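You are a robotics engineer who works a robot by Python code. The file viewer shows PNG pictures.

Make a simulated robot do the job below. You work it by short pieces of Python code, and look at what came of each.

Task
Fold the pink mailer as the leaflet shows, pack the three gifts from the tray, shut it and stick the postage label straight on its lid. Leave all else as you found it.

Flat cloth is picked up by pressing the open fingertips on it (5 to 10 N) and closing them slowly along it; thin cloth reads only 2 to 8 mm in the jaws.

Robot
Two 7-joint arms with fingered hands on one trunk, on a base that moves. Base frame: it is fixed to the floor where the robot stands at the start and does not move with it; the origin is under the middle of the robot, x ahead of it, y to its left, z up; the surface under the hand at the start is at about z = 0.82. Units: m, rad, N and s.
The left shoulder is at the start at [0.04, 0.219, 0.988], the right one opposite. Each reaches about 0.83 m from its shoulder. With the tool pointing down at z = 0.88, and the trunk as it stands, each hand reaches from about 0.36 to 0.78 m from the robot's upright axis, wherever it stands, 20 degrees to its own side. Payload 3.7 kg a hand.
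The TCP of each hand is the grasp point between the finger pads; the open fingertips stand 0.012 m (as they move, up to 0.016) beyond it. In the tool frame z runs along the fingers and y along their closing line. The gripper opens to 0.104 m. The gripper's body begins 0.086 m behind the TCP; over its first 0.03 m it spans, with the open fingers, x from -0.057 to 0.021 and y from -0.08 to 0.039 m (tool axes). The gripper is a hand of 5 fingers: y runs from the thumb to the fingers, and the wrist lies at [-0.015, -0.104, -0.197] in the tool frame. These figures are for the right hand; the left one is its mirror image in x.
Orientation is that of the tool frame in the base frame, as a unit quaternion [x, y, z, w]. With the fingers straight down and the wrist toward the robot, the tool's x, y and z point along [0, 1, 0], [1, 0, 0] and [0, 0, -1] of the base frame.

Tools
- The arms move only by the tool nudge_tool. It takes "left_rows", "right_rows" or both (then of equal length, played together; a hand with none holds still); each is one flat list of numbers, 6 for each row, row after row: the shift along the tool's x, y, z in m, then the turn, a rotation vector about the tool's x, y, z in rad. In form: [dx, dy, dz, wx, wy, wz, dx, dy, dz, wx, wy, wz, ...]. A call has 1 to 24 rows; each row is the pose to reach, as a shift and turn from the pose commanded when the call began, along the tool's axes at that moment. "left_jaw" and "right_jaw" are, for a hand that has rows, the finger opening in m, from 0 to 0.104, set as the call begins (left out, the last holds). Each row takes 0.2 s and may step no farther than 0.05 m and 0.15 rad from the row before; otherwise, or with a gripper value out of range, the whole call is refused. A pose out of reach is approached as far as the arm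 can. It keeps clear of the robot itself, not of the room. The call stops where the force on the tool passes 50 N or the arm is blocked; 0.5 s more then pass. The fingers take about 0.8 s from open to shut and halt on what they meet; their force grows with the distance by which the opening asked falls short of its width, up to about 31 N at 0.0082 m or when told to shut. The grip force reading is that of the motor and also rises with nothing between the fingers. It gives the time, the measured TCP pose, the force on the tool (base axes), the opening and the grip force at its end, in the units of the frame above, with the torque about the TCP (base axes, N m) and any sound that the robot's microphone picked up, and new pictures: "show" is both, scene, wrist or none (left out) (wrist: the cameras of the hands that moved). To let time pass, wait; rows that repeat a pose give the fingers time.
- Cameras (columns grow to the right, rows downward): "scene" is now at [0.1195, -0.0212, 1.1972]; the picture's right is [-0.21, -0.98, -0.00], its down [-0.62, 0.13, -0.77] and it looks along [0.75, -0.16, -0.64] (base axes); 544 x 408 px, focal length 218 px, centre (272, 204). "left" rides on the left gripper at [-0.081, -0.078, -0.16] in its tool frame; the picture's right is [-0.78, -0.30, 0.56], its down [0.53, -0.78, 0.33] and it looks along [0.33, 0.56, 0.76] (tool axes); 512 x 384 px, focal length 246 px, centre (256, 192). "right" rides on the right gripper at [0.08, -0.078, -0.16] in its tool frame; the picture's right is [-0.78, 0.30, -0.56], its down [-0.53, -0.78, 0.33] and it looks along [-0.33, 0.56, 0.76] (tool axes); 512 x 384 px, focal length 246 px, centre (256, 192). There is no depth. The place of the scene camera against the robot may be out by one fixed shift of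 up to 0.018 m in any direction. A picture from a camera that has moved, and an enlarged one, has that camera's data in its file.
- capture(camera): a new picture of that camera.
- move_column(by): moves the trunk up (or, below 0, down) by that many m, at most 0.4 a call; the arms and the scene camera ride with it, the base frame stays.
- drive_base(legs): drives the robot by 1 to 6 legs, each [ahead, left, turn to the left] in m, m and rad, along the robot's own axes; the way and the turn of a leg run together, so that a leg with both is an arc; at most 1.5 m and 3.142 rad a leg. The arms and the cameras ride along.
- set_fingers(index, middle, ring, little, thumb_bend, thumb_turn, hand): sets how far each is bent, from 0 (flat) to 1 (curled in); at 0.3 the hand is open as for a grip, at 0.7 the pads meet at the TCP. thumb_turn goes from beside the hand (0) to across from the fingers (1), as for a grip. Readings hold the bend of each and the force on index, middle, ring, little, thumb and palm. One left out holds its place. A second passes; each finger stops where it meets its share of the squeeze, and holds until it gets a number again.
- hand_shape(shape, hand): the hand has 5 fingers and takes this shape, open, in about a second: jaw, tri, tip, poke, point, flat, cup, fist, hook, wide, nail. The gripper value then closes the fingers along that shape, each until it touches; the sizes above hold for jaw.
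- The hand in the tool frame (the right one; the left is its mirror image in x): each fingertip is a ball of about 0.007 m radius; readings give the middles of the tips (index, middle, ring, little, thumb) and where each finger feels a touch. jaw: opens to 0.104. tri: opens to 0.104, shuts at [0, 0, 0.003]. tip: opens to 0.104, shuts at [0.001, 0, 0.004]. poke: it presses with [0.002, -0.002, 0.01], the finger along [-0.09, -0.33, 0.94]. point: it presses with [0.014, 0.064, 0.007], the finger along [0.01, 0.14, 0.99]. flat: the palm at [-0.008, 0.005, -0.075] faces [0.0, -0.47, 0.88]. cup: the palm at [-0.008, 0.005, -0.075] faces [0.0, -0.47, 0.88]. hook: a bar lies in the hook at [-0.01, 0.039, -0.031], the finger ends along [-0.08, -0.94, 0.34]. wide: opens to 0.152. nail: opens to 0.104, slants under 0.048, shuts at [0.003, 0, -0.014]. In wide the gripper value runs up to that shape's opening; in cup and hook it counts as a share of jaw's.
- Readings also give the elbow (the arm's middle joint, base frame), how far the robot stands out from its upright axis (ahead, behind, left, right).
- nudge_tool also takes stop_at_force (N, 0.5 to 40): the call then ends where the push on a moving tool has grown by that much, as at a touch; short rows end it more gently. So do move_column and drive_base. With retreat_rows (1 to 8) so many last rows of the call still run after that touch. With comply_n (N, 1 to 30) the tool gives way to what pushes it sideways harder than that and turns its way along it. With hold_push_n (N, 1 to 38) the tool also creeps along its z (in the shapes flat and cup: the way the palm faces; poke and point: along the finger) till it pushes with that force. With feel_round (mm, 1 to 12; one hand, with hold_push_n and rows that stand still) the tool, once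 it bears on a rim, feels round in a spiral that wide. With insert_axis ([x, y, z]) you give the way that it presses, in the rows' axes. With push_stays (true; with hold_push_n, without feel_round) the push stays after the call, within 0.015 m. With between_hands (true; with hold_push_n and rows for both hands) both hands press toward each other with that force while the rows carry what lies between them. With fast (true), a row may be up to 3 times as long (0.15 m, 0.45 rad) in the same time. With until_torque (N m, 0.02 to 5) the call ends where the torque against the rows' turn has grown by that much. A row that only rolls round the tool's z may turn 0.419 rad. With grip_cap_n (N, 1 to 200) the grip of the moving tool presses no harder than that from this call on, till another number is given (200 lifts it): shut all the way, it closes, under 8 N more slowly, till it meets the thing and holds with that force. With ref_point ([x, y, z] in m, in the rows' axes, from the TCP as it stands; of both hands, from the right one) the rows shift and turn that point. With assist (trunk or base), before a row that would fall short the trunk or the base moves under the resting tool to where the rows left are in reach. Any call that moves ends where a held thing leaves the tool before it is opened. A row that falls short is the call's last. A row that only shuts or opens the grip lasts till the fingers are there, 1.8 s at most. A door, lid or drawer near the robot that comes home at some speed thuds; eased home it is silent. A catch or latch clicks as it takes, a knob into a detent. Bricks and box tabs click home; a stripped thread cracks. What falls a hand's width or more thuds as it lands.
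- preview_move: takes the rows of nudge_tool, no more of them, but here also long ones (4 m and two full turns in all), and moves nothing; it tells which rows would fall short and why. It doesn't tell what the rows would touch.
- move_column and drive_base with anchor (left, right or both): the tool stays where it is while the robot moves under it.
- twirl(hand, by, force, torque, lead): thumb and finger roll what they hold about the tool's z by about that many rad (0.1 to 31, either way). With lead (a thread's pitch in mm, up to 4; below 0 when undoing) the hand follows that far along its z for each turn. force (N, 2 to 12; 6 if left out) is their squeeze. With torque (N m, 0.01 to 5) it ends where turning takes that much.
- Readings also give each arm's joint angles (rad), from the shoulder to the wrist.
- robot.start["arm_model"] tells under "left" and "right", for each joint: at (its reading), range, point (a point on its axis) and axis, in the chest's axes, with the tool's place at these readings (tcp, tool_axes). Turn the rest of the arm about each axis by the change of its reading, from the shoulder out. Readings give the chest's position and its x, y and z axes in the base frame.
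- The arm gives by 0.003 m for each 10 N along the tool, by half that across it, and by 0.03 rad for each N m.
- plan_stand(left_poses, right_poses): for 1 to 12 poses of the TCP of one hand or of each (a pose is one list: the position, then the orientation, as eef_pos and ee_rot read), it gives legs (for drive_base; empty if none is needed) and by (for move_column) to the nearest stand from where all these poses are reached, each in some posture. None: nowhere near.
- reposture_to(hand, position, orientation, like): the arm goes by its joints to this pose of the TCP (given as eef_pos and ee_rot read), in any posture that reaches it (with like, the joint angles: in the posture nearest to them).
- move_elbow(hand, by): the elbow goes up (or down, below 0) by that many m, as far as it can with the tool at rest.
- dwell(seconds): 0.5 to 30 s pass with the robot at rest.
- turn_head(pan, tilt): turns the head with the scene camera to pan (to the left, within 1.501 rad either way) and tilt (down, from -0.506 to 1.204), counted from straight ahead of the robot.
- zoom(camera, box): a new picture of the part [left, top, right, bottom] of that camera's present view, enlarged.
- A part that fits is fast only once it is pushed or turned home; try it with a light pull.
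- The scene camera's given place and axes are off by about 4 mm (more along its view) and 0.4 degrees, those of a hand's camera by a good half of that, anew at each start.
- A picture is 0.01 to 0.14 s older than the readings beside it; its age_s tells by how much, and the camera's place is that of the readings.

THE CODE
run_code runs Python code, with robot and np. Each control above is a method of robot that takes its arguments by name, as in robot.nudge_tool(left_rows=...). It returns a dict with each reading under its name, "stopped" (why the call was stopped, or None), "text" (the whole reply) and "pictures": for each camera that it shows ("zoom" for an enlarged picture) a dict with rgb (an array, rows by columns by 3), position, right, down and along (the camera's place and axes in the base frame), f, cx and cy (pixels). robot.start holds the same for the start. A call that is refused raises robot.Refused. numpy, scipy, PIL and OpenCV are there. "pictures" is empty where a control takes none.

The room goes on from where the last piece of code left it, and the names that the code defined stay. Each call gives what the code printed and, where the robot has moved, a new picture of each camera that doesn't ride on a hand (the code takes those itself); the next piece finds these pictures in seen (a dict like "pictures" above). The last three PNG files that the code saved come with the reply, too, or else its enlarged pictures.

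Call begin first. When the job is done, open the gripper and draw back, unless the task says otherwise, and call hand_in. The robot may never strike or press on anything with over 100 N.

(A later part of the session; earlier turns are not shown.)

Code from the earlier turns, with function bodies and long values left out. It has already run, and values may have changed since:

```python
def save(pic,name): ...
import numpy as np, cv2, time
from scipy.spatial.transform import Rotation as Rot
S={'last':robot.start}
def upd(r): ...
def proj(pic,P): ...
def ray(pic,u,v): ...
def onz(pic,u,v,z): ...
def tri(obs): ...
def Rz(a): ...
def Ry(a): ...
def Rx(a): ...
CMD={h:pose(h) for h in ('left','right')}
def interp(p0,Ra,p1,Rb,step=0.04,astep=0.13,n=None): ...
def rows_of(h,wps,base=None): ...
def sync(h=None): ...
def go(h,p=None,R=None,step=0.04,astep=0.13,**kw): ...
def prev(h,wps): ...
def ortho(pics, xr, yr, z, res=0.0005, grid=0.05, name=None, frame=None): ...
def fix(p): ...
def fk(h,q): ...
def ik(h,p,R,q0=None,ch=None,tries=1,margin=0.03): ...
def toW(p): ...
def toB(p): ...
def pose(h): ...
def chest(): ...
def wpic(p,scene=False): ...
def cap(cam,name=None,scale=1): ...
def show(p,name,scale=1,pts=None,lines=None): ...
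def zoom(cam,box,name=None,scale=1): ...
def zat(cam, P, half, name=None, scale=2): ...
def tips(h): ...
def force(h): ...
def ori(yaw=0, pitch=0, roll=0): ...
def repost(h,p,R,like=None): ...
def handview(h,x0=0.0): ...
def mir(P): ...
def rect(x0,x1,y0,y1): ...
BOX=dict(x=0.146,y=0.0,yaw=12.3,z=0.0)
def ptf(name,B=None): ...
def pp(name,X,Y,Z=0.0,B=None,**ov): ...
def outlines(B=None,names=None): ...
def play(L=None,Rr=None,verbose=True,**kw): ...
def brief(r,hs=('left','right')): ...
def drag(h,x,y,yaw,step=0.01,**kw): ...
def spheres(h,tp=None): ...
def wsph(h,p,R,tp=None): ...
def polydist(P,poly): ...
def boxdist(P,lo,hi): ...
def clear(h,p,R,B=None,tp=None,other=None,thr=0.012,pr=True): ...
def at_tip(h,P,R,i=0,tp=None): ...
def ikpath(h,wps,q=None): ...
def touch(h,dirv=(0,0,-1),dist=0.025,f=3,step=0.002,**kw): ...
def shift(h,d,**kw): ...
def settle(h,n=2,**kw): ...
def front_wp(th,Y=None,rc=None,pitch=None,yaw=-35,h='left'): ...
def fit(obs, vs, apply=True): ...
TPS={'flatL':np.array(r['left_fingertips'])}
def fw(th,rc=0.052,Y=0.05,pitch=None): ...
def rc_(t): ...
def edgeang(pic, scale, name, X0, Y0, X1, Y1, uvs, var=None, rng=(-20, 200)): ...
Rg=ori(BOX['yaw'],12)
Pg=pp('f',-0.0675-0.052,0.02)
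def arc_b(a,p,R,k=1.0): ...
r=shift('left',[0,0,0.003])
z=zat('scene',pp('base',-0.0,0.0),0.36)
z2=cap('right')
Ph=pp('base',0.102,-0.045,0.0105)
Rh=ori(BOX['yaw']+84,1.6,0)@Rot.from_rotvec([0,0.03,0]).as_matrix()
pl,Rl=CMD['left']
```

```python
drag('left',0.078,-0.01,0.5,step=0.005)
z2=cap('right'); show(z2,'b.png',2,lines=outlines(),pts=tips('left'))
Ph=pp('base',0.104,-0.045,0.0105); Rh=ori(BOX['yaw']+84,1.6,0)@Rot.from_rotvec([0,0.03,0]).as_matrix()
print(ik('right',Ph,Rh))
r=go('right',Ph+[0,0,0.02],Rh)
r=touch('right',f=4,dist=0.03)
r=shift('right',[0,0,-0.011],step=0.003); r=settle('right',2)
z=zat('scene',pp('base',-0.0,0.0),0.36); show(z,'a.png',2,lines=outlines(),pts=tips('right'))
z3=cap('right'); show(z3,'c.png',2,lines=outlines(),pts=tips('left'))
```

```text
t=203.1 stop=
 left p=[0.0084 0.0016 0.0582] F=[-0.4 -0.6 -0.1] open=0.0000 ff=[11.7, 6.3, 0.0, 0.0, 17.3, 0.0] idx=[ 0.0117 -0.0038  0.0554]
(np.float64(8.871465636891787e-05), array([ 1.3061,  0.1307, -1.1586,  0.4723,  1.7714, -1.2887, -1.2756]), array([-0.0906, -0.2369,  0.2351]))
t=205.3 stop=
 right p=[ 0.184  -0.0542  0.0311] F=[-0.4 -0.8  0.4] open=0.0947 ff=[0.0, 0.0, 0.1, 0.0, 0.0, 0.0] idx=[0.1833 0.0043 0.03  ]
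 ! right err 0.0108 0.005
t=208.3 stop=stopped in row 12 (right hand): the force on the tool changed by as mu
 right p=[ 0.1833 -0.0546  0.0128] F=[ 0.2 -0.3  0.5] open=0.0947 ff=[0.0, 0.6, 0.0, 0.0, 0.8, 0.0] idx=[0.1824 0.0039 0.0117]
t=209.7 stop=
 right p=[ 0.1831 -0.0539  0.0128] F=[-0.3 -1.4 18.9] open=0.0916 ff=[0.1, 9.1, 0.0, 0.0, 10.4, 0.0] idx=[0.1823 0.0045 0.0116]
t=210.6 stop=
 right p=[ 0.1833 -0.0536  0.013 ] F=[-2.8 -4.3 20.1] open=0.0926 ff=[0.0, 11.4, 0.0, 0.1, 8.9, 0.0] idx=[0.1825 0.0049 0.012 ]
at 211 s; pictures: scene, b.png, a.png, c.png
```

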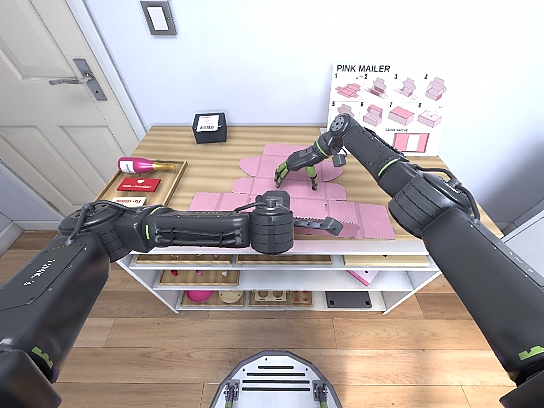

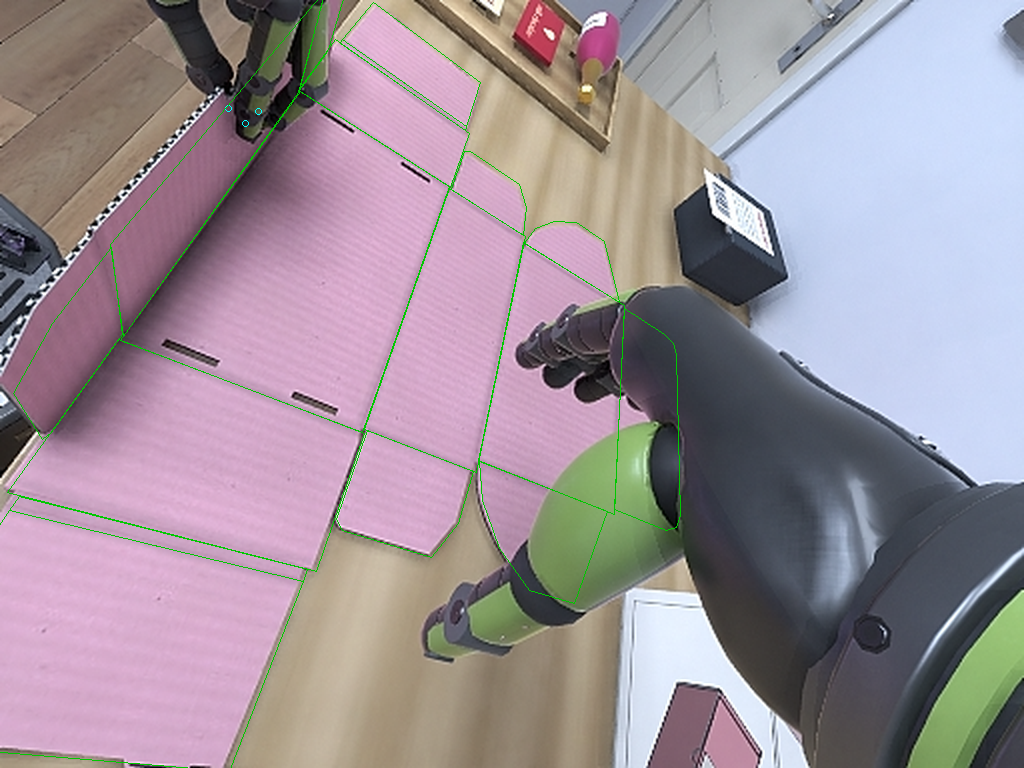

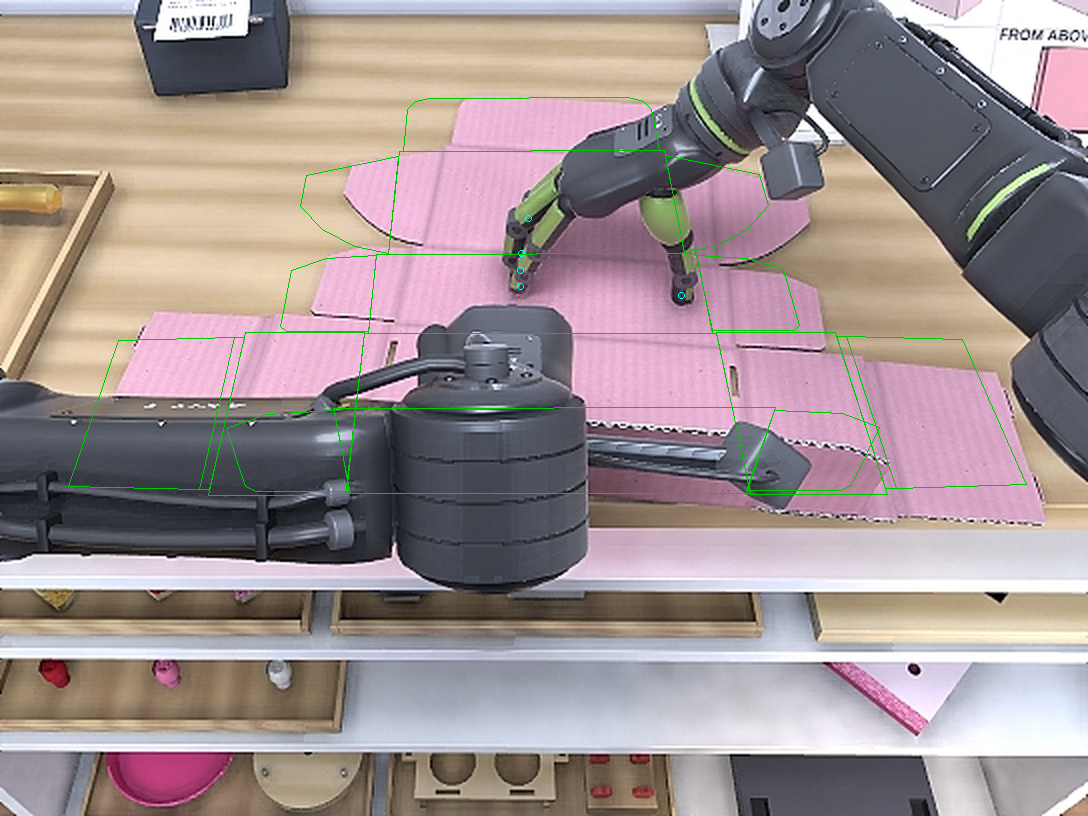

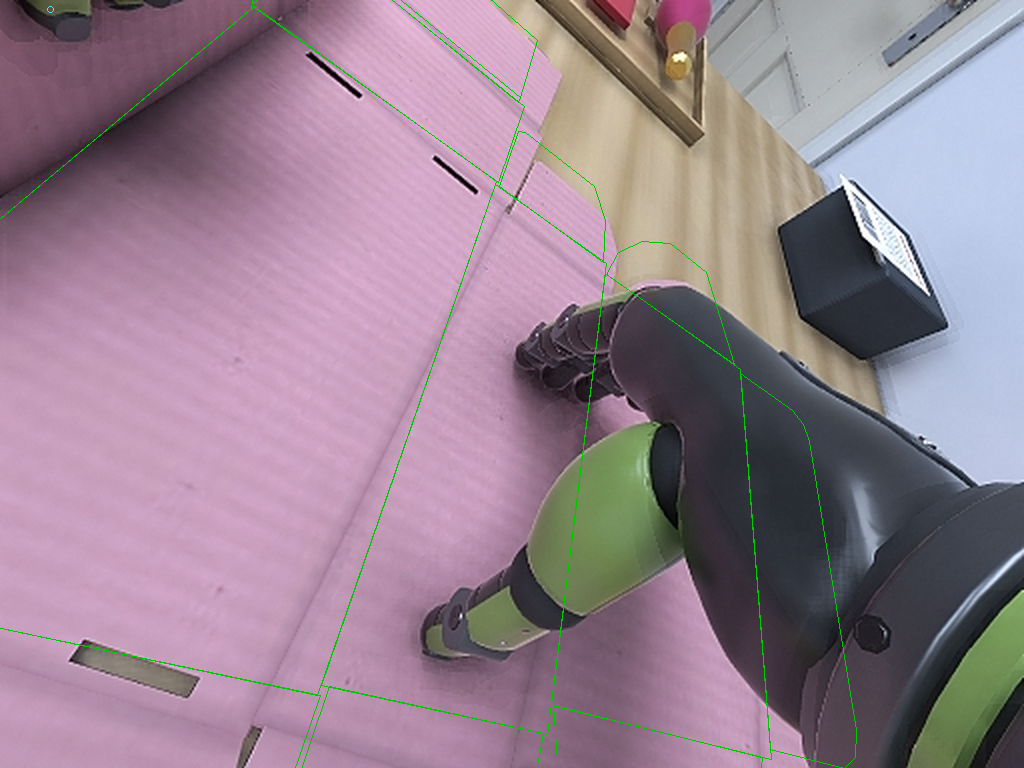

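```python
r=S['last']; print(r['left_fingertips'],r['left_finger forces'],r['left_torque'],pose('left'),tips('left'))
fit([(z3,2,'base',0.022,-0.118,77,651),(z3,2,'base',0.049,-0.118,194,687),(z3,2,'base',-0.049,0.118,307,54),(z3,2,'base',0.049,0.118,477,192),(z3,2,'sil',0.0615,0.297,562,75),
 (z,2,'sir',0.0615,-0.297,997,373),(z,2,'sir',-0.0615,-0.297,1044,521),(z,2,'sil',0.0615,0.297,153,312),(z,2,'dl',0.208,0.188,344,193),(z,2,'dr',0.208,-0.188,809,224)],['x','y','yaw'])
show(z,'a.png',2,lines=outlines(),pts=tips('right')); show(z3,'c.png',2,lines=outlines(),pts=tips('left'))
z4=cap('left'); show(z4,'b.png',2,lines=outlines(),pts=tips('left'))
def inB(P): return (np.atleast_2d(P)-ptf('base')[1])@ptf('base')[0]
print(inB(tips('right')),inB(tips('left')))
```

```text
[[-0.012, 0.002, 0.0034], [0.0087, 0.0051, 0.0024], [0.025, -0.0035, -0.0657], [0.0374, -0.0052, -0.0706], [-0.0008, -0.0094, 0.0026]] [15.6, 4.9, 0.0, 0.0, 19.9, 0.0] [0.03, 0.0, 0.11] (array([0.0095, 0.0019, 0.0569]), array([[ 0.0231,  0.9775,  0.2099],
       [ 0.9997, -0.0223, -0.006 ],
       [-0.0012,  0.21  , -0.9777]])) [[ 0.0119 -0.0102  0.054 ]
 [ 0.0152  0.0105  0.0556]
 [-0.0071  0.0274  0.1204]
 [-0.0095  0.0398  0.1248]
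 [ 0.0009  0.0013  0.0524]]
{'x': 0.0767, 'y': -0.0173, 'yaw': -5.2184} res mm [2.1 2.6 3.5 1.  1.6 1.6 4.2 3.3 4.8 1.3]
[[ 0.1033  0.0317  0.0105]
 [ 0.121   0.0325  0.0092]
 [ 0.1372  0.0332  0.0122]
 [ 0.1534  0.0298  0.0319]
 [ 0.1078 -0.085   0.0084]] [[-0.0652  0.0012  0.0525]
 [-0.0638  0.0221  0.0541]
 [-0.0875  0.0369  0.1189]
 [-0.0911  0.0491  0.1233]
 [-0.0772  0.0117  0.0509]]
at 213 s; pictures: a.png, c.png, b.png
```

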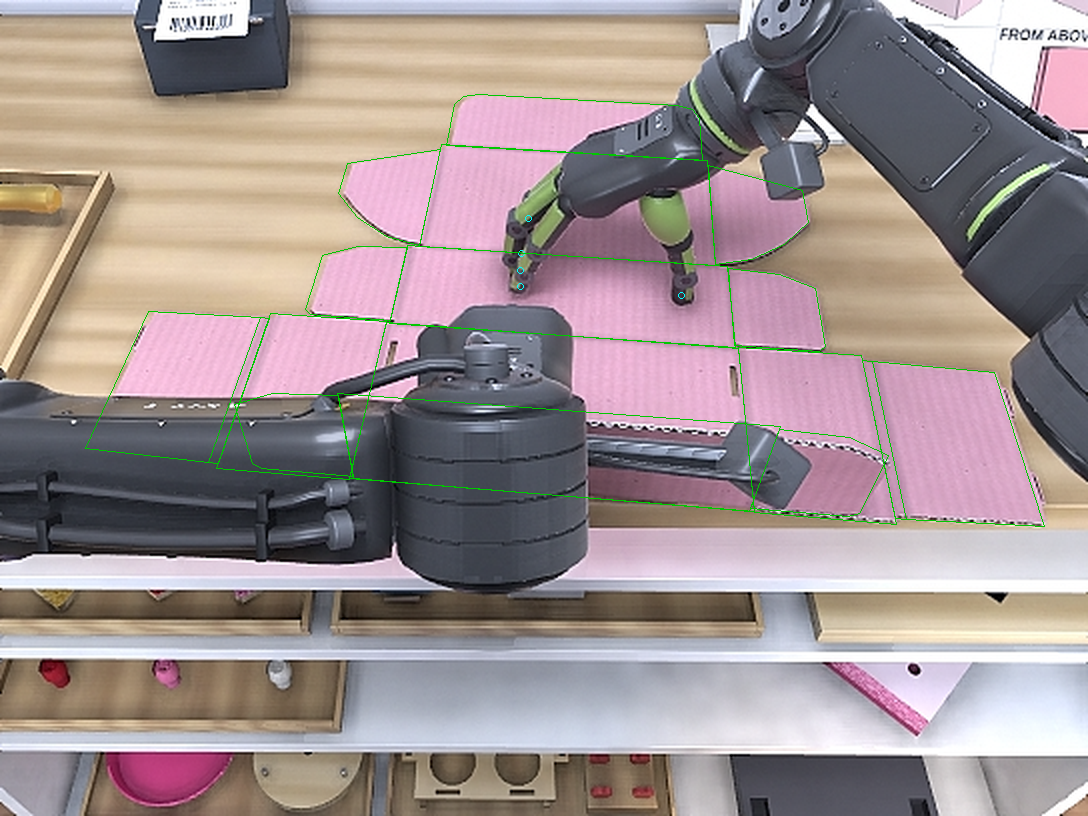

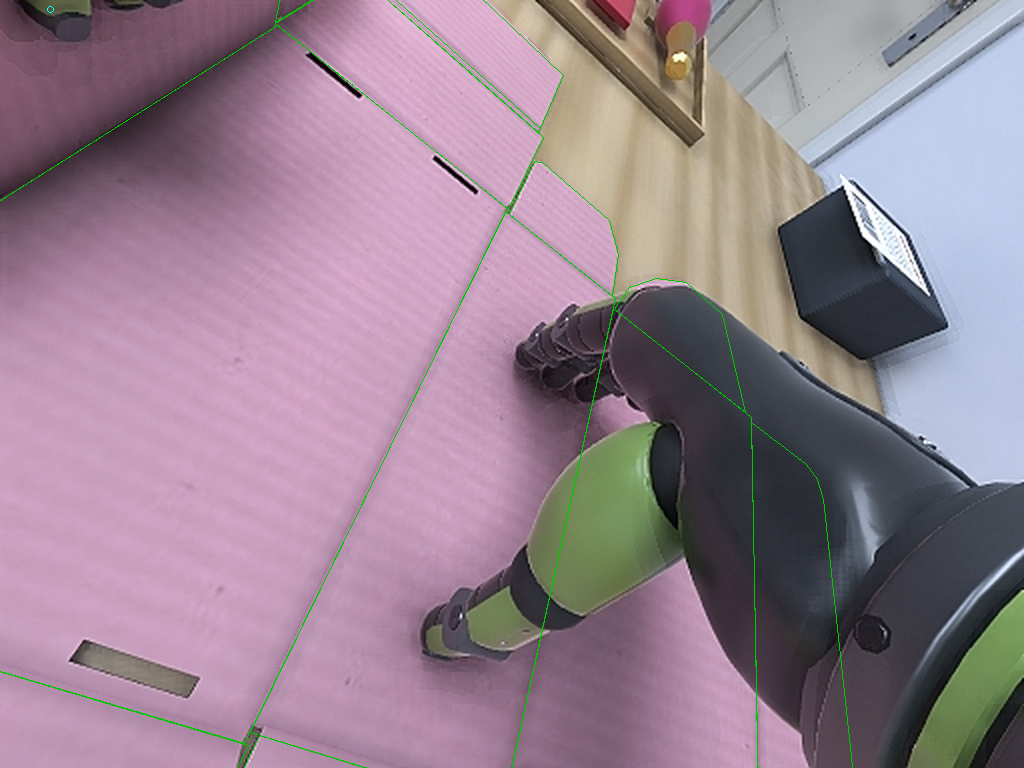

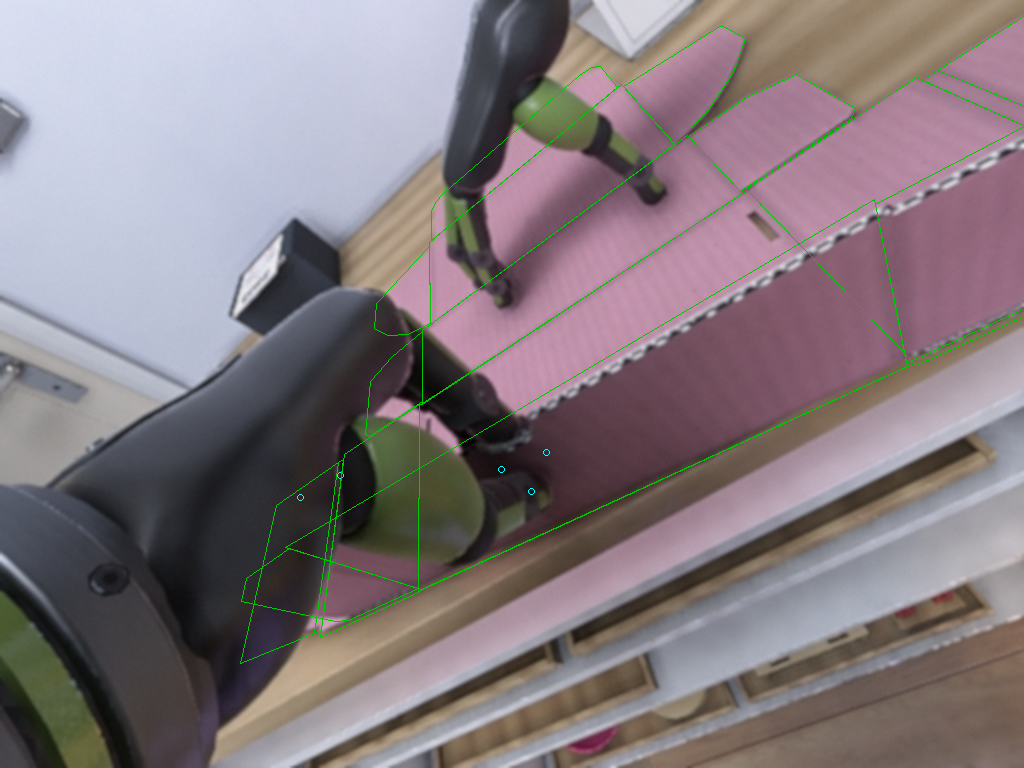

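```python
def tiltB(a):
    B=dict(BOX,pitch=a,b=a); c=pp('base',0.0675,0); c2=pp('base',0.0675,0,B=B); B.update(x=B['x']+c[0]-c2[0],y=B['y']+c[1]-c2[1],z=B['z']+c[2]-c2[2]); return B
pl,Rl=CMD['left']; pl=pl-[0,0,0.003]
for a in (30,40,50,55,60):
    print(a,end=' '); clear('right',*pose('right'),B=tiltB(a),other=arc_b(a,pl,Rl))
ikpath('left',[arc_b(a,pl,Rl) for a in range(0,60,5)])
for a0,a1 in ((0,18),(18,36)):
    r=play([arc_b(a,pl,Rl) for a in np.linspace(a0,a1,7)[1:]]+[arc_b(a1,pl,Rl)]*2); print(r['right_finger forces'])
z=zat('scene',pp('base',-0.0,0.0),0.36); show(z,'a.png',2,lines=outlines(tiltB(36)),pts=tips('right'))
z3=cap('right'); show(z3,'c.png',2,lines=outlines(tiltB(36)),pts=tips('left'))
```

```text
30 b:thumbtip -3 lid:ringtip 9 table:thumbtip 1
40 f:cam 6 b:thumbtip -3 lid:ringtip 9 efr:cam 8 table:thumbtip 1
50 f:cam 2 b:thumbtip -3 lid:ringtip 9 efr:cam 3 table:thumbtip 1
55 f:cam 6 b:thumbtip -3 lid:ringtip 9 efr:cam 9 table:thumbtip 1
60 f:cam -0 b:thumbtip -3 lid:ringtip 9 efr:cam 8 table:thumbtip 1
ik err mm [0. 0. 0. 0. 0. 0. 0. 0. 0. 0. 0. 5.] [ 1.62 -0.3  -1.17  0.2   1.19 -1.8   0.44]
t=217.2 stop=
 left p=[ 0.0295 -0.0017  0.0944] F=[-1.3  0.5 -2.2] open=0.0000 ff=[13.5, 4.8, 0.0, 0.0, 18.8, 0.1] idx=[ 0.0318 -0.0078  0.0897]
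[0.0, 10.0, 0.1, 0.1, 10.2, 0.0]
t=220.0 stop=
 left p=[ 0.063  -0.0038  0.1281] F=[-1.1 -0.4 -2.3] open=0.0000 ff=[13.1, 5.2, 0.0, 0.1, 18.2, 0.0] idx=[ 0.0637 -0.0098  0.1228]
[0.1, 9.1, 0.0, 0.1, 11.0, 0.0]
at 221 s; pictures: scene, a.png, c.png
```

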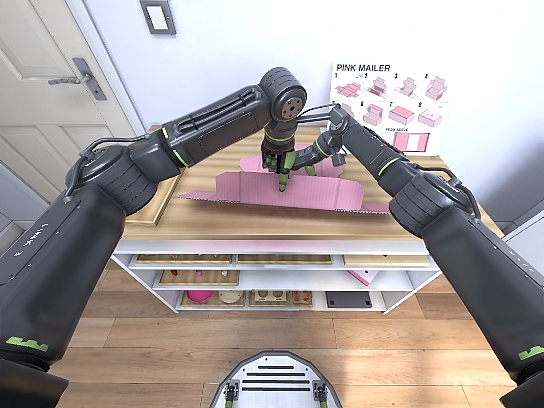

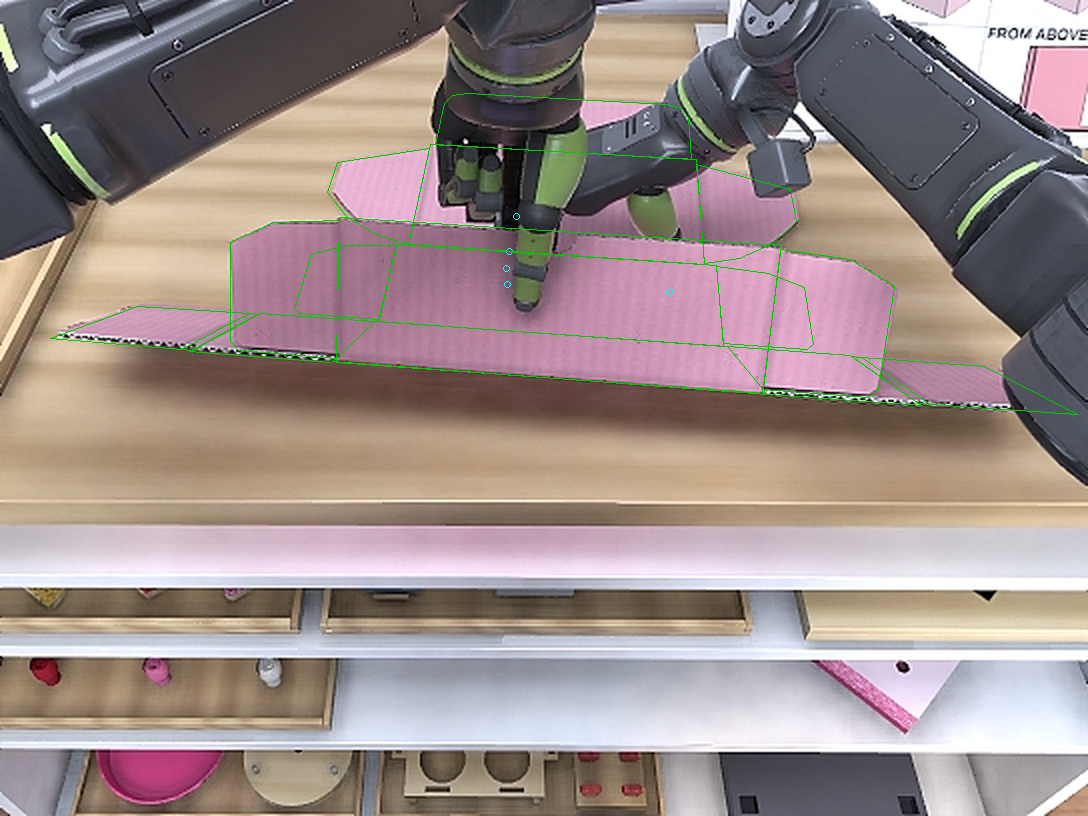

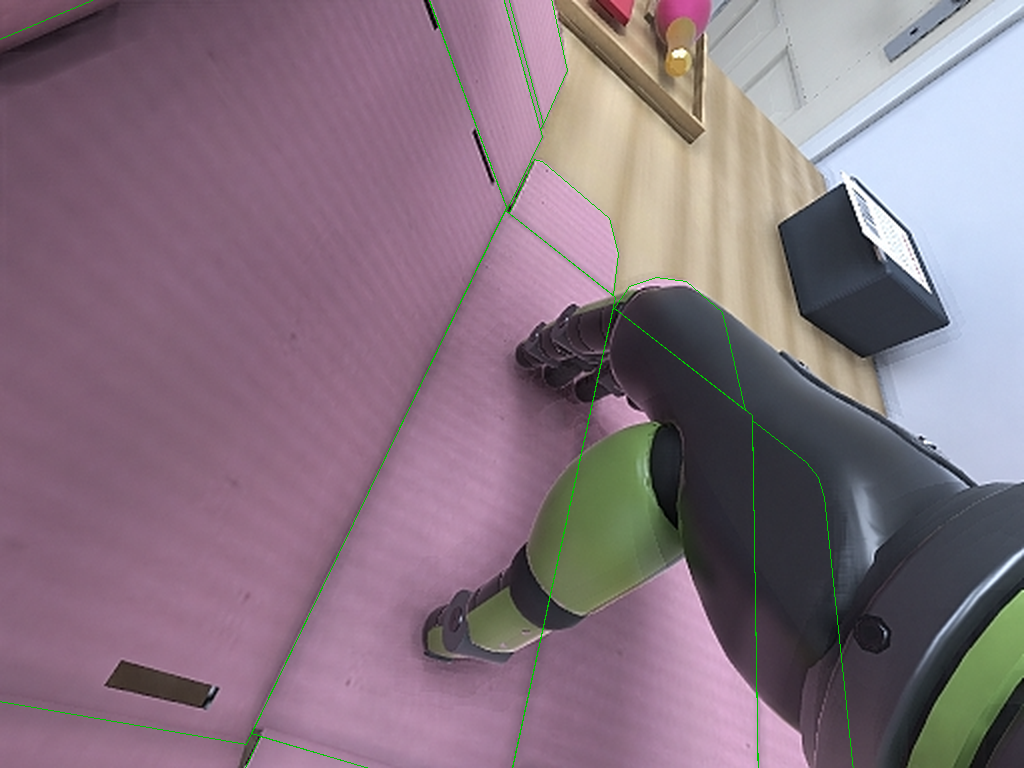

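```python
r=play([arc_b(a,pl,Rl,1-0.1*(a-36)/18) for a in np.linspace(36,54,8)[1:]]+[arc_b(54,pl,Rl,0.9)]*2); print(r['right_finger forces'],force('right'))
z3=cap('right'); show(z3,'c.png',2,lines=outlines(tiltB(54)),pts=tips('left'))
r=play([arc_b(a,pl,Rl) for a in np.linspace(50,25,7)]+[arc_b(25,pl,Rl)]*2)
r=shift('right',[0,0,0.03],step=0.01)
r=shift('right',[0,-0.06,0.07])
r=shift('right',[-0.03,-0.17,0.03])
r=play([arc_b(a,pl,Rl) for a in np.linspace(25,0,7)]+[arc_b(0,pl,Rl)]*2)
BOX['b']=25
z=zat('scene',pp('base',0.05,0.0),0.36); show(z,'a.png',2,lines=outlines())
z2=cap('right'); show(z2,'b.png',2,lines=outlines())
```

```text
t=224.9 stop=
 left p=[ 0.1057 -0.0087  0.1462] F=[-1.6  2.1 -0.6] open=0.0000 ff=[12.4, 5.6, 0.2, 0.0, 18.8, 0.0] idx=[ 0.1052 -0.0146  0.1407]
[0.0, 9.4, 0.0, 0.0, 10.3, 0.0] [-1.0224 -1.3582 19.3   ]
t=227.6 stop=
 left p=[ 0.0442 -0.003   0.1084] F=[-0.2 -1.   0.4] open=0.0000 ff=[11.5, 6.0, 0.1, 0.0, 17.9, 0.1] idx=[ 0.0459 -0.0091  0.1034]
t=228.9 stop=
 right p=[ 0.1811 -0.0534  0.0307] F=[-0.5 -1.   0. ] open=0.1015 ff=[0.0, 0.0, 0.1, 0.0, 0.0, 0.0] idx=[0.1801 0.005  0.0295]
t=230.5 stop=
 right p=[ 0.1826 -0.1134  0.1044] F=[-0.5  0.3 -0.3] open=0.1015 ff=[0.0, 0.0, 0.0, 0.1, 0.0, 0.0] idx=[ 0.1817 -0.0549  0.1032]
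t=232.0 stop=
 right p=[ 0.1533 -0.2814  0.1338] F=[0.3 0.1 0.3] open=0.1015 ff=[0.0, 0.0, 0.1, 0.0, 0.0, 0.0] idx=[ 0.1524 -0.2229  0.1327]
t=234.5 stop=
 left p=[0.0093 0.0019 0.0552] F=[ 0.2  0.6 -0.6] open=0.0000 ff=[15.1, 8.1, 0.0, 0.0, 20.0, 0.0] idx=[ 0.0124 -0.0011  0.0521]
at 235 s; pictures: scene, c.png, a.png, b.png
```

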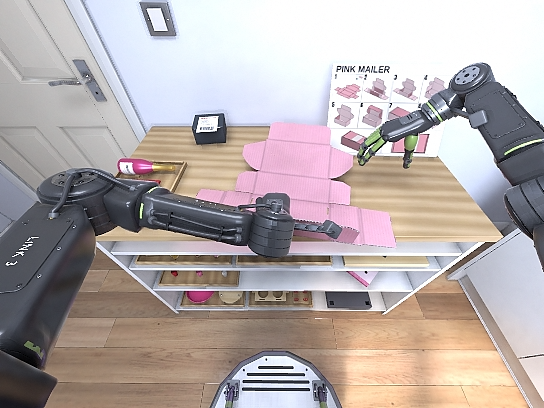

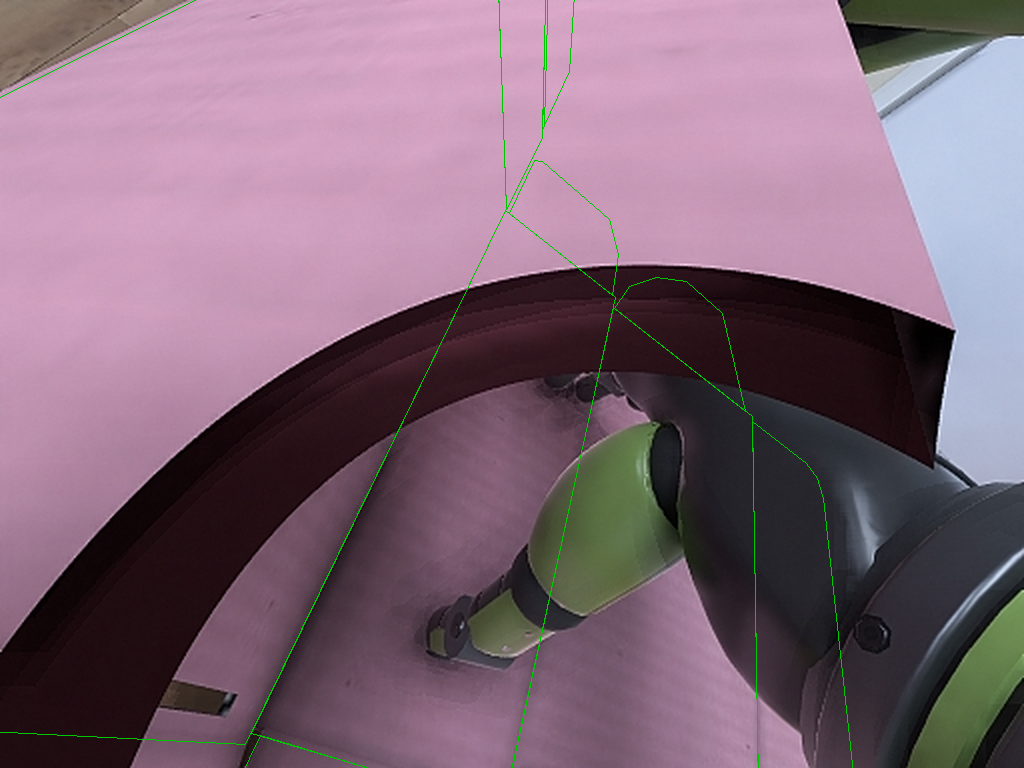

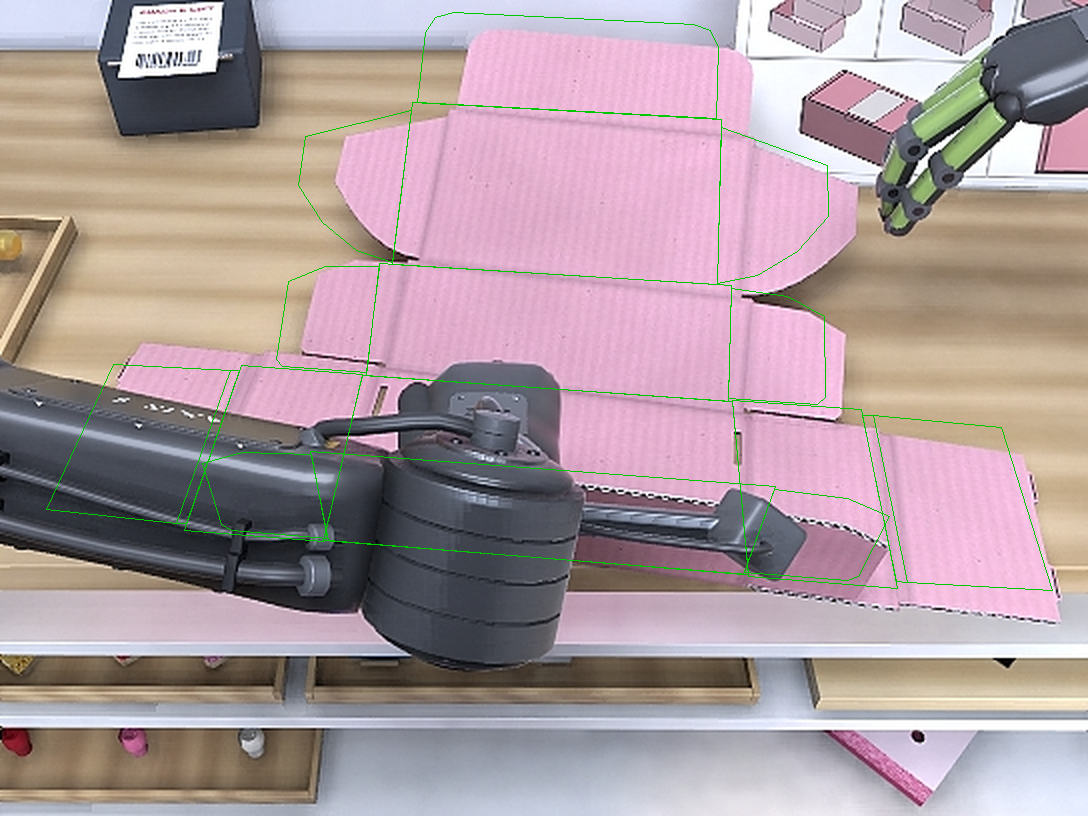

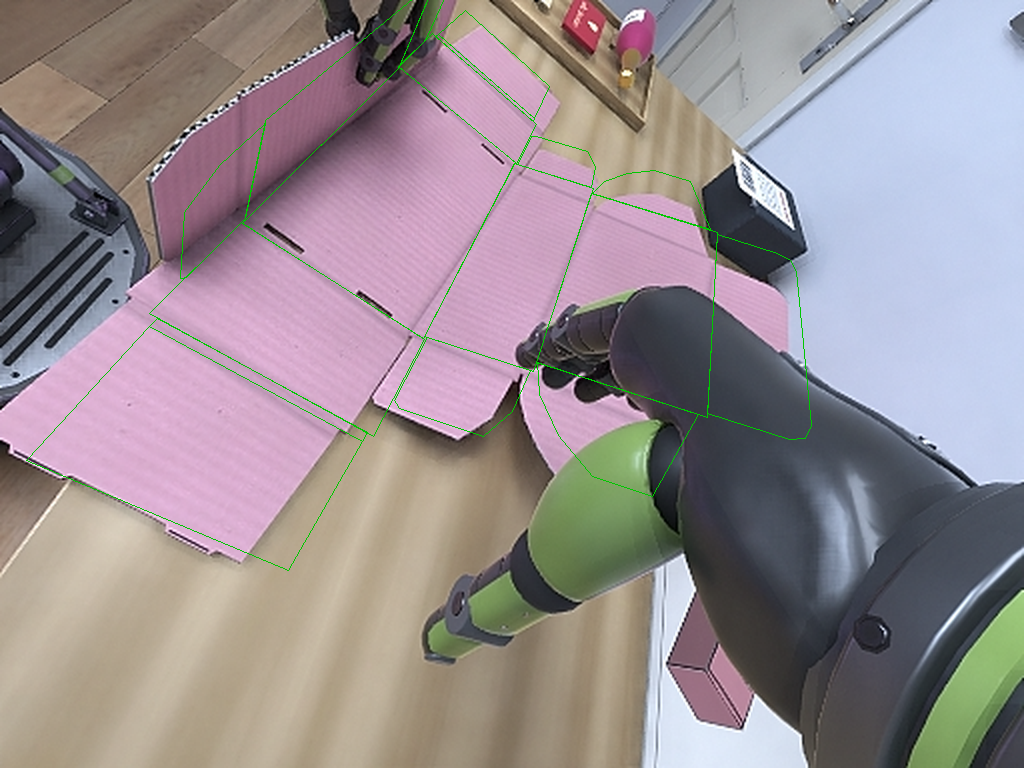

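```python
fit([(z2,2,'base',-0.049,-0.118,265,226),(z2,2,'base',0.049,-0.118,391,316),(z2,2,'sir',0.0615,-0.297,243,561),(z2,2,'ebr',0.133,-0.185,459,438),(z2,2,'base',0.049,0.118,503,164),(z2,2,'sil',0.0615,0.297,559,102),
 (z,2,'sir',0.0615,-0.297,1024,454),(z,2,'sir',-0.0615,-0.297,1060,620),(z,2,'sil',0.0615,0.297,141,343),(z,2,'dl',0.208,0.188,335,183),(z,2,'dr',0.208,-0.188,856,235),(z,2,'lid',0.281,0.113,449,107)],['x','y','yaw','b','lid'])
drag('left',0.085,-0.01,1.0,step=0.005)
r=upd(robot.hand_shape(shape='jaw',hand='right')); r=settle('right',4,right_jaw=0.04); print(r['right_fingertips'])
TPS['j40R']=np.array(r['right_fingertips'])
def back_wp(th,s=0.135,Y=-0.125,phi=None,tw=8,off=0.009):
    phi=np.interp(th,[25,90,126],[30,85,100]) if phi is None else phi
    f=np.radians(phi); y=np.array([np.sin(f),0,-np.cos(f)]); zz=np.array([0,1.,0]); R=np.stack([np.cross(y,zz),y,zz],1)
    R=Rz(BOX['yaw'])@R@Rot.from_rotvec([np.radians(tw),0,0]).as_matrix()
    return at_tip('right',pp('b',0.0675+s,Y,-off,b=th),R,1,TPS['j40R'])
for th in (25,40,60,80,100,115,126):
    w=back_wp(th,s=np.interp(th,[25,60],[0.15,0.135])); e,q,el=ik('right',*w,tries=1); print(th,w[0],'%.3f'%e,q.round(2),end=' '); clear('right',*w,B=dict(BOX,b=th,lid=0),thr=0.01)
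z=zat('scene',pp('base',0.05,0.0),0.36); show(z,'a.png',2,lines=outlines())
z2=cap('right'); show(z2,'b.png',2,lines=outlines())
```

```text
{'x': 0.0765, 'y': -0.0213, 'yaw': -9.4381, 'b': 24.9353, 'lid': -5.5343} res mm [1.6 2.  5.1 3.  0.8 3.9 1.3 2.5 3.6 4.9 0.8 2.5]
t=236.0 stop=
 left p=[ 0.0132 -0.001   0.053 ] F=[ 0.5 -1.1  0.5] open=0.0000 ff=[9.6, 11.1, 0.0, 0.1, 20.4, 0.0] idx=[ 0.0162 -0.0112  0.0496]
t=238.8 stop=
 right p=[ 0.1532 -0.2816  0.1337] F=[ 0.4  1.2 -0.6] open=0.0394 ff=[0.1, 0.0, 0.1, 0.0, 0.1, 0.0] idx=[ 0.1497 -0.2544  0.1312]
[[0.0061, 0.0266, 0.0035], [-0.0111, 0.0268, 0.004], [-0.027, 0.0277, 0.0005], [-0.0438, 0.0297, -0.012], [-0.0004, -0.0283, 0.0028]]
25 [ 0.2912 -0.1391  0.0848] 0.058 [ 1.28  0.22 -0.8   0.07  2.02 -1.34  0.82] lid:indextip 8 dr:indextip 1 leaflet:cam 7
40 [ 0.2611 -0.1396  0.1135] 0.022 [ 1.3   0.24 -0.76  0.06  2.05 -1.34  0.6 ] lid:indextip 8 dr:indextip 2
60 [ 0.2133 -0.1405  0.1366] 0.021 [ 1.28  0.27 -0.69  0.06  2.13 -1.4   0.28] lid:middletip 8 dr:indextip 3
80 [ 0.1644 -0.1413  0.1497] 0.052 [ 1.23  0.28 -0.62  0.06  2.24 -1.52 -0.06] lid:middletip 8 dr:middletip 3
100 [ 0.1144 -0.1422  0.1475] 0.000 [ 0.61  0.73 -0.56  1.39  2.36 -0.81  0.13] lid:middletip 8 dr:ringtip 1
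115 [ 0.079  -0.1428  0.1363] 0.000 [ 0.48  0.78 -0.51  1.5   2.46 -0.77 -0.06] lid:middletip 8 dr:littletip -3
126 [ 0.0552 -0.1432  0.1224] 0.000 [ 0.38  0.79 -0.48  1.55  2.53 -0.77 -0.22] lid:ringtip 8 dr:littletip -7
at 239 s; pictures: scene, a.png, b.png
```

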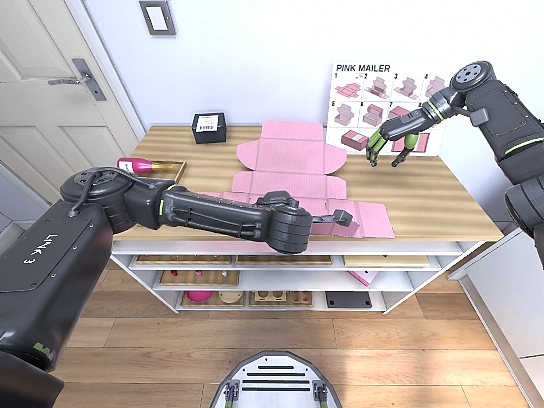

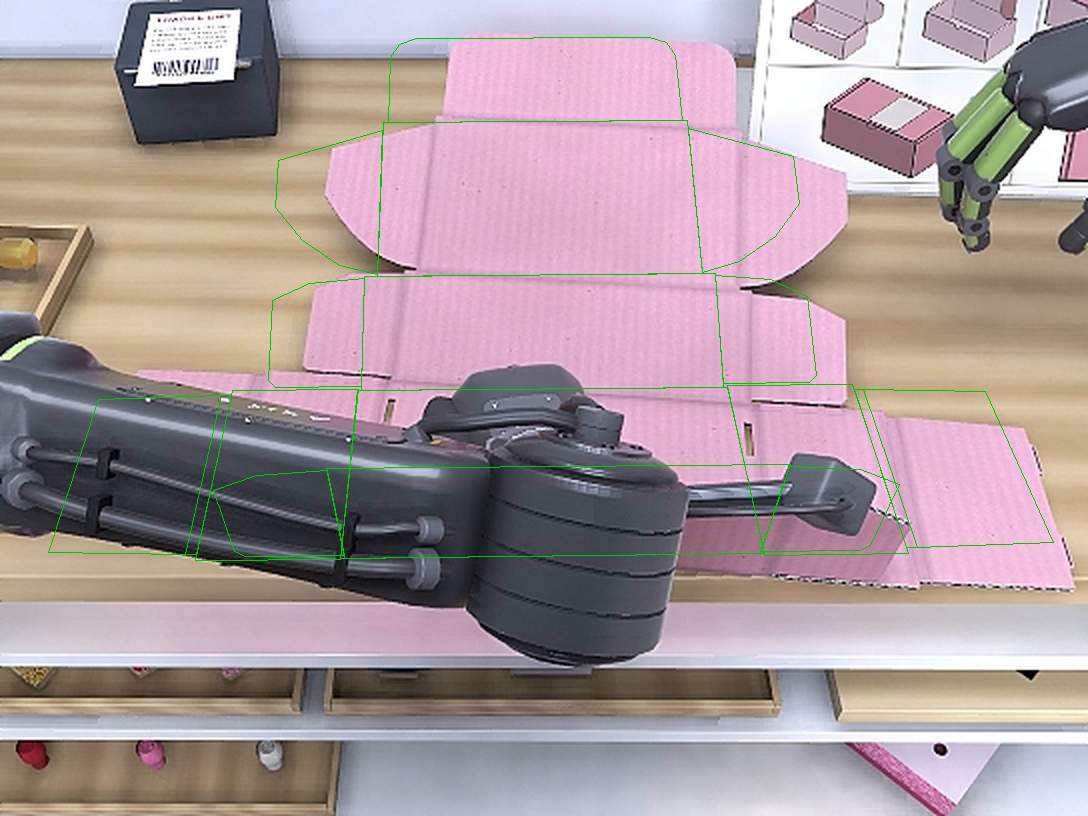

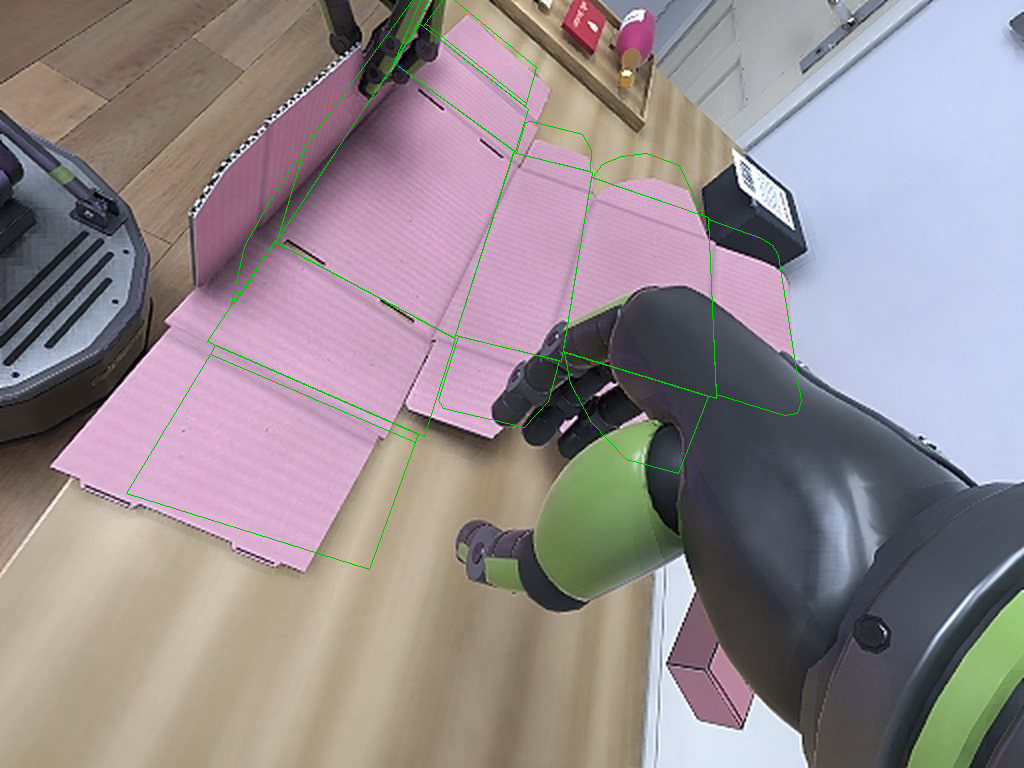

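```python
p,R=CMD['left']
r=go('left',p+[0,0.005,0.003],Rz(7)@R,step=0.005,astep=0.03); r=settle('left',3)
z2=cap('right'); z=zat('scene',pp('base',0.05,0.0),0.36)
show(z,'a.png',2,lines=outlines()); show(z2,'b.png',2,lines=outlines())
```

```text
t=240.1 stop=
 left p=[0.013  0.0053 0.0572] F=[ 0.7 -0.3 -0.1] open=0.0000 ff=[10.5, 8.1, 0.1, 0.1, 18.7, 0.1] idx=[ 0.019  -0.0029  0.0533]
t=240.9 stop=
 left p=[0.013  0.0053 0.0572] F=[0.6 0.2 0.5] open=0.0000 ff=[10.5, 8.6, 0.1, 0.1, 19.2, 0.0] idx=[ 0.0188 -0.0025  0.054 ]
at 241 s; pictures: scene, a.png, b.png
```

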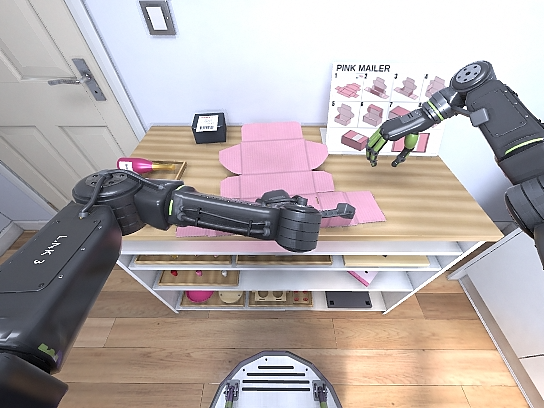

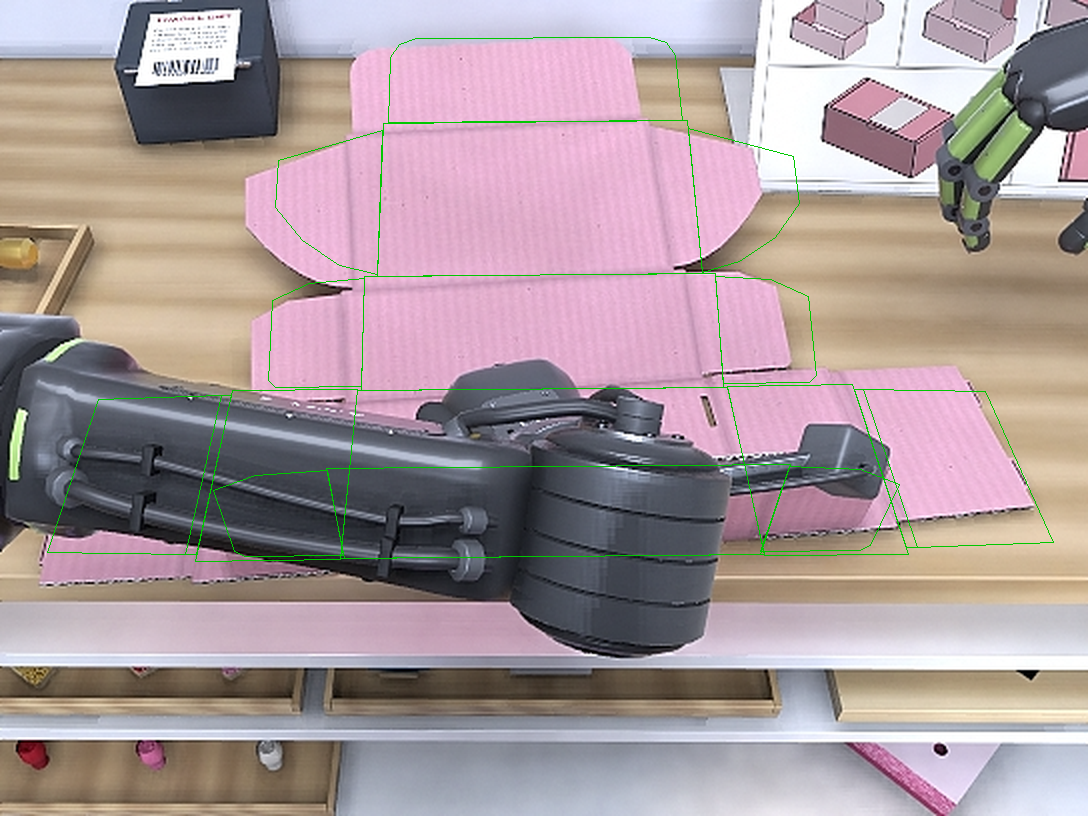

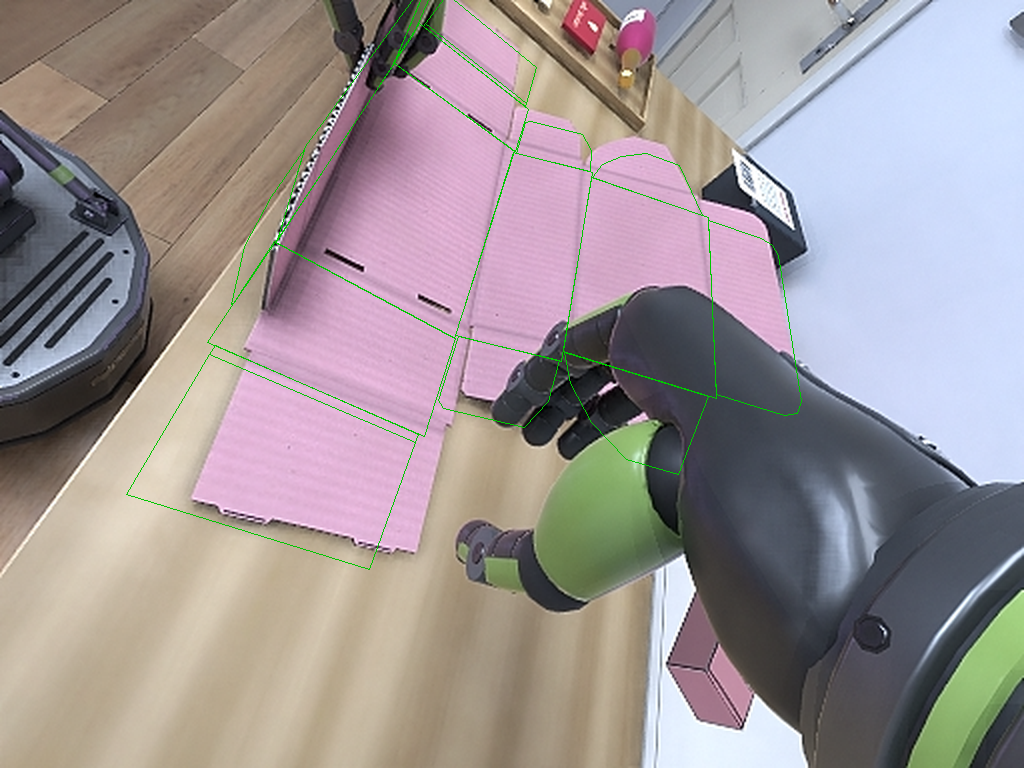

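```python
fit([(z2,2,'base',-0.049,-0.118,326,252),(z2,2,'base',0.049,-0.118,450,311),(z2,2,'sir',0.0615,-0.297,417,552),(z2,2,'sir',-0.0615,-0.297,193,498),(z2,2,'base',0.049,0.118,490,130),
 (z,2,'sir',0.0615,-0.297,958,366),(z,2,'sir',-0.0615,-0.297,1033,507),(z,2,'sil',-0.0615,0.297,39,584),(z,2,'dl',0.208,0.188,247,226),(z,2,'dl',0.248,0.188,246,180),(z,2,'dr',0.208,-0.188,761,190),(z,2,'lid',0.281,0.113,350,133),(z,2,'lid',0.151,0.113,355,290)],['x','y','yaw','b','lid'])
def holdR(yaw): return ori(yaw,1.6,0)@Rot.from_rotvec([0,0.03,0]).as_matrix()
def holdL(yaw): return ori(yaw,1.6,0)@Rot.from_rotvec([0,-0.03,0]).as_matrix()
r=settle('right',4,right_jaw=0.104)
Ph=pp('base',0.0,-0.045,0.0105); Rh=holdR(BOX['yaw']+84)
print(ik('right',Ph,Rh)); clear('right',Ph,Rh,thr=0.02); clear('right',Ph+[0,0,0.1],Rh,thr=0.02); clear('right',Ph+[0,-0.1,0.1],Rh,thr=0.02)
```

```text
{'x': 0.086, 'y': -0.0025, 'yaw': 5.4824, 'b': 19.7143, 'lid': 0.3348} res mm [2.5 3.2 4.4 5.7 5.1 2.  1.8 2.9 3.1 2.9 4.6 3.8 2.6]
t=242.8 stop=
 right p=[ 0.1532 -0.2816  0.1337] F=[-0.1 -0.6  0.5] open=0.1020 ff=[0.0, 0.1, 0.1, 0.0, 0.1, 0.0] idx=[ 0.1532 -0.2223  0.1323]
(np.float64(3.815061117238038e-06), array([ 1.1009,  0.4203, -1.0788,  1.2213,  1.6188, -1.2717, -0.9351]), array([-0.1291, -0.3261,  0.1859]))
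base:thumbtip -3 sor:thumbtip 12 table:thumbtip 0
at 243 s; pictures: scene
```

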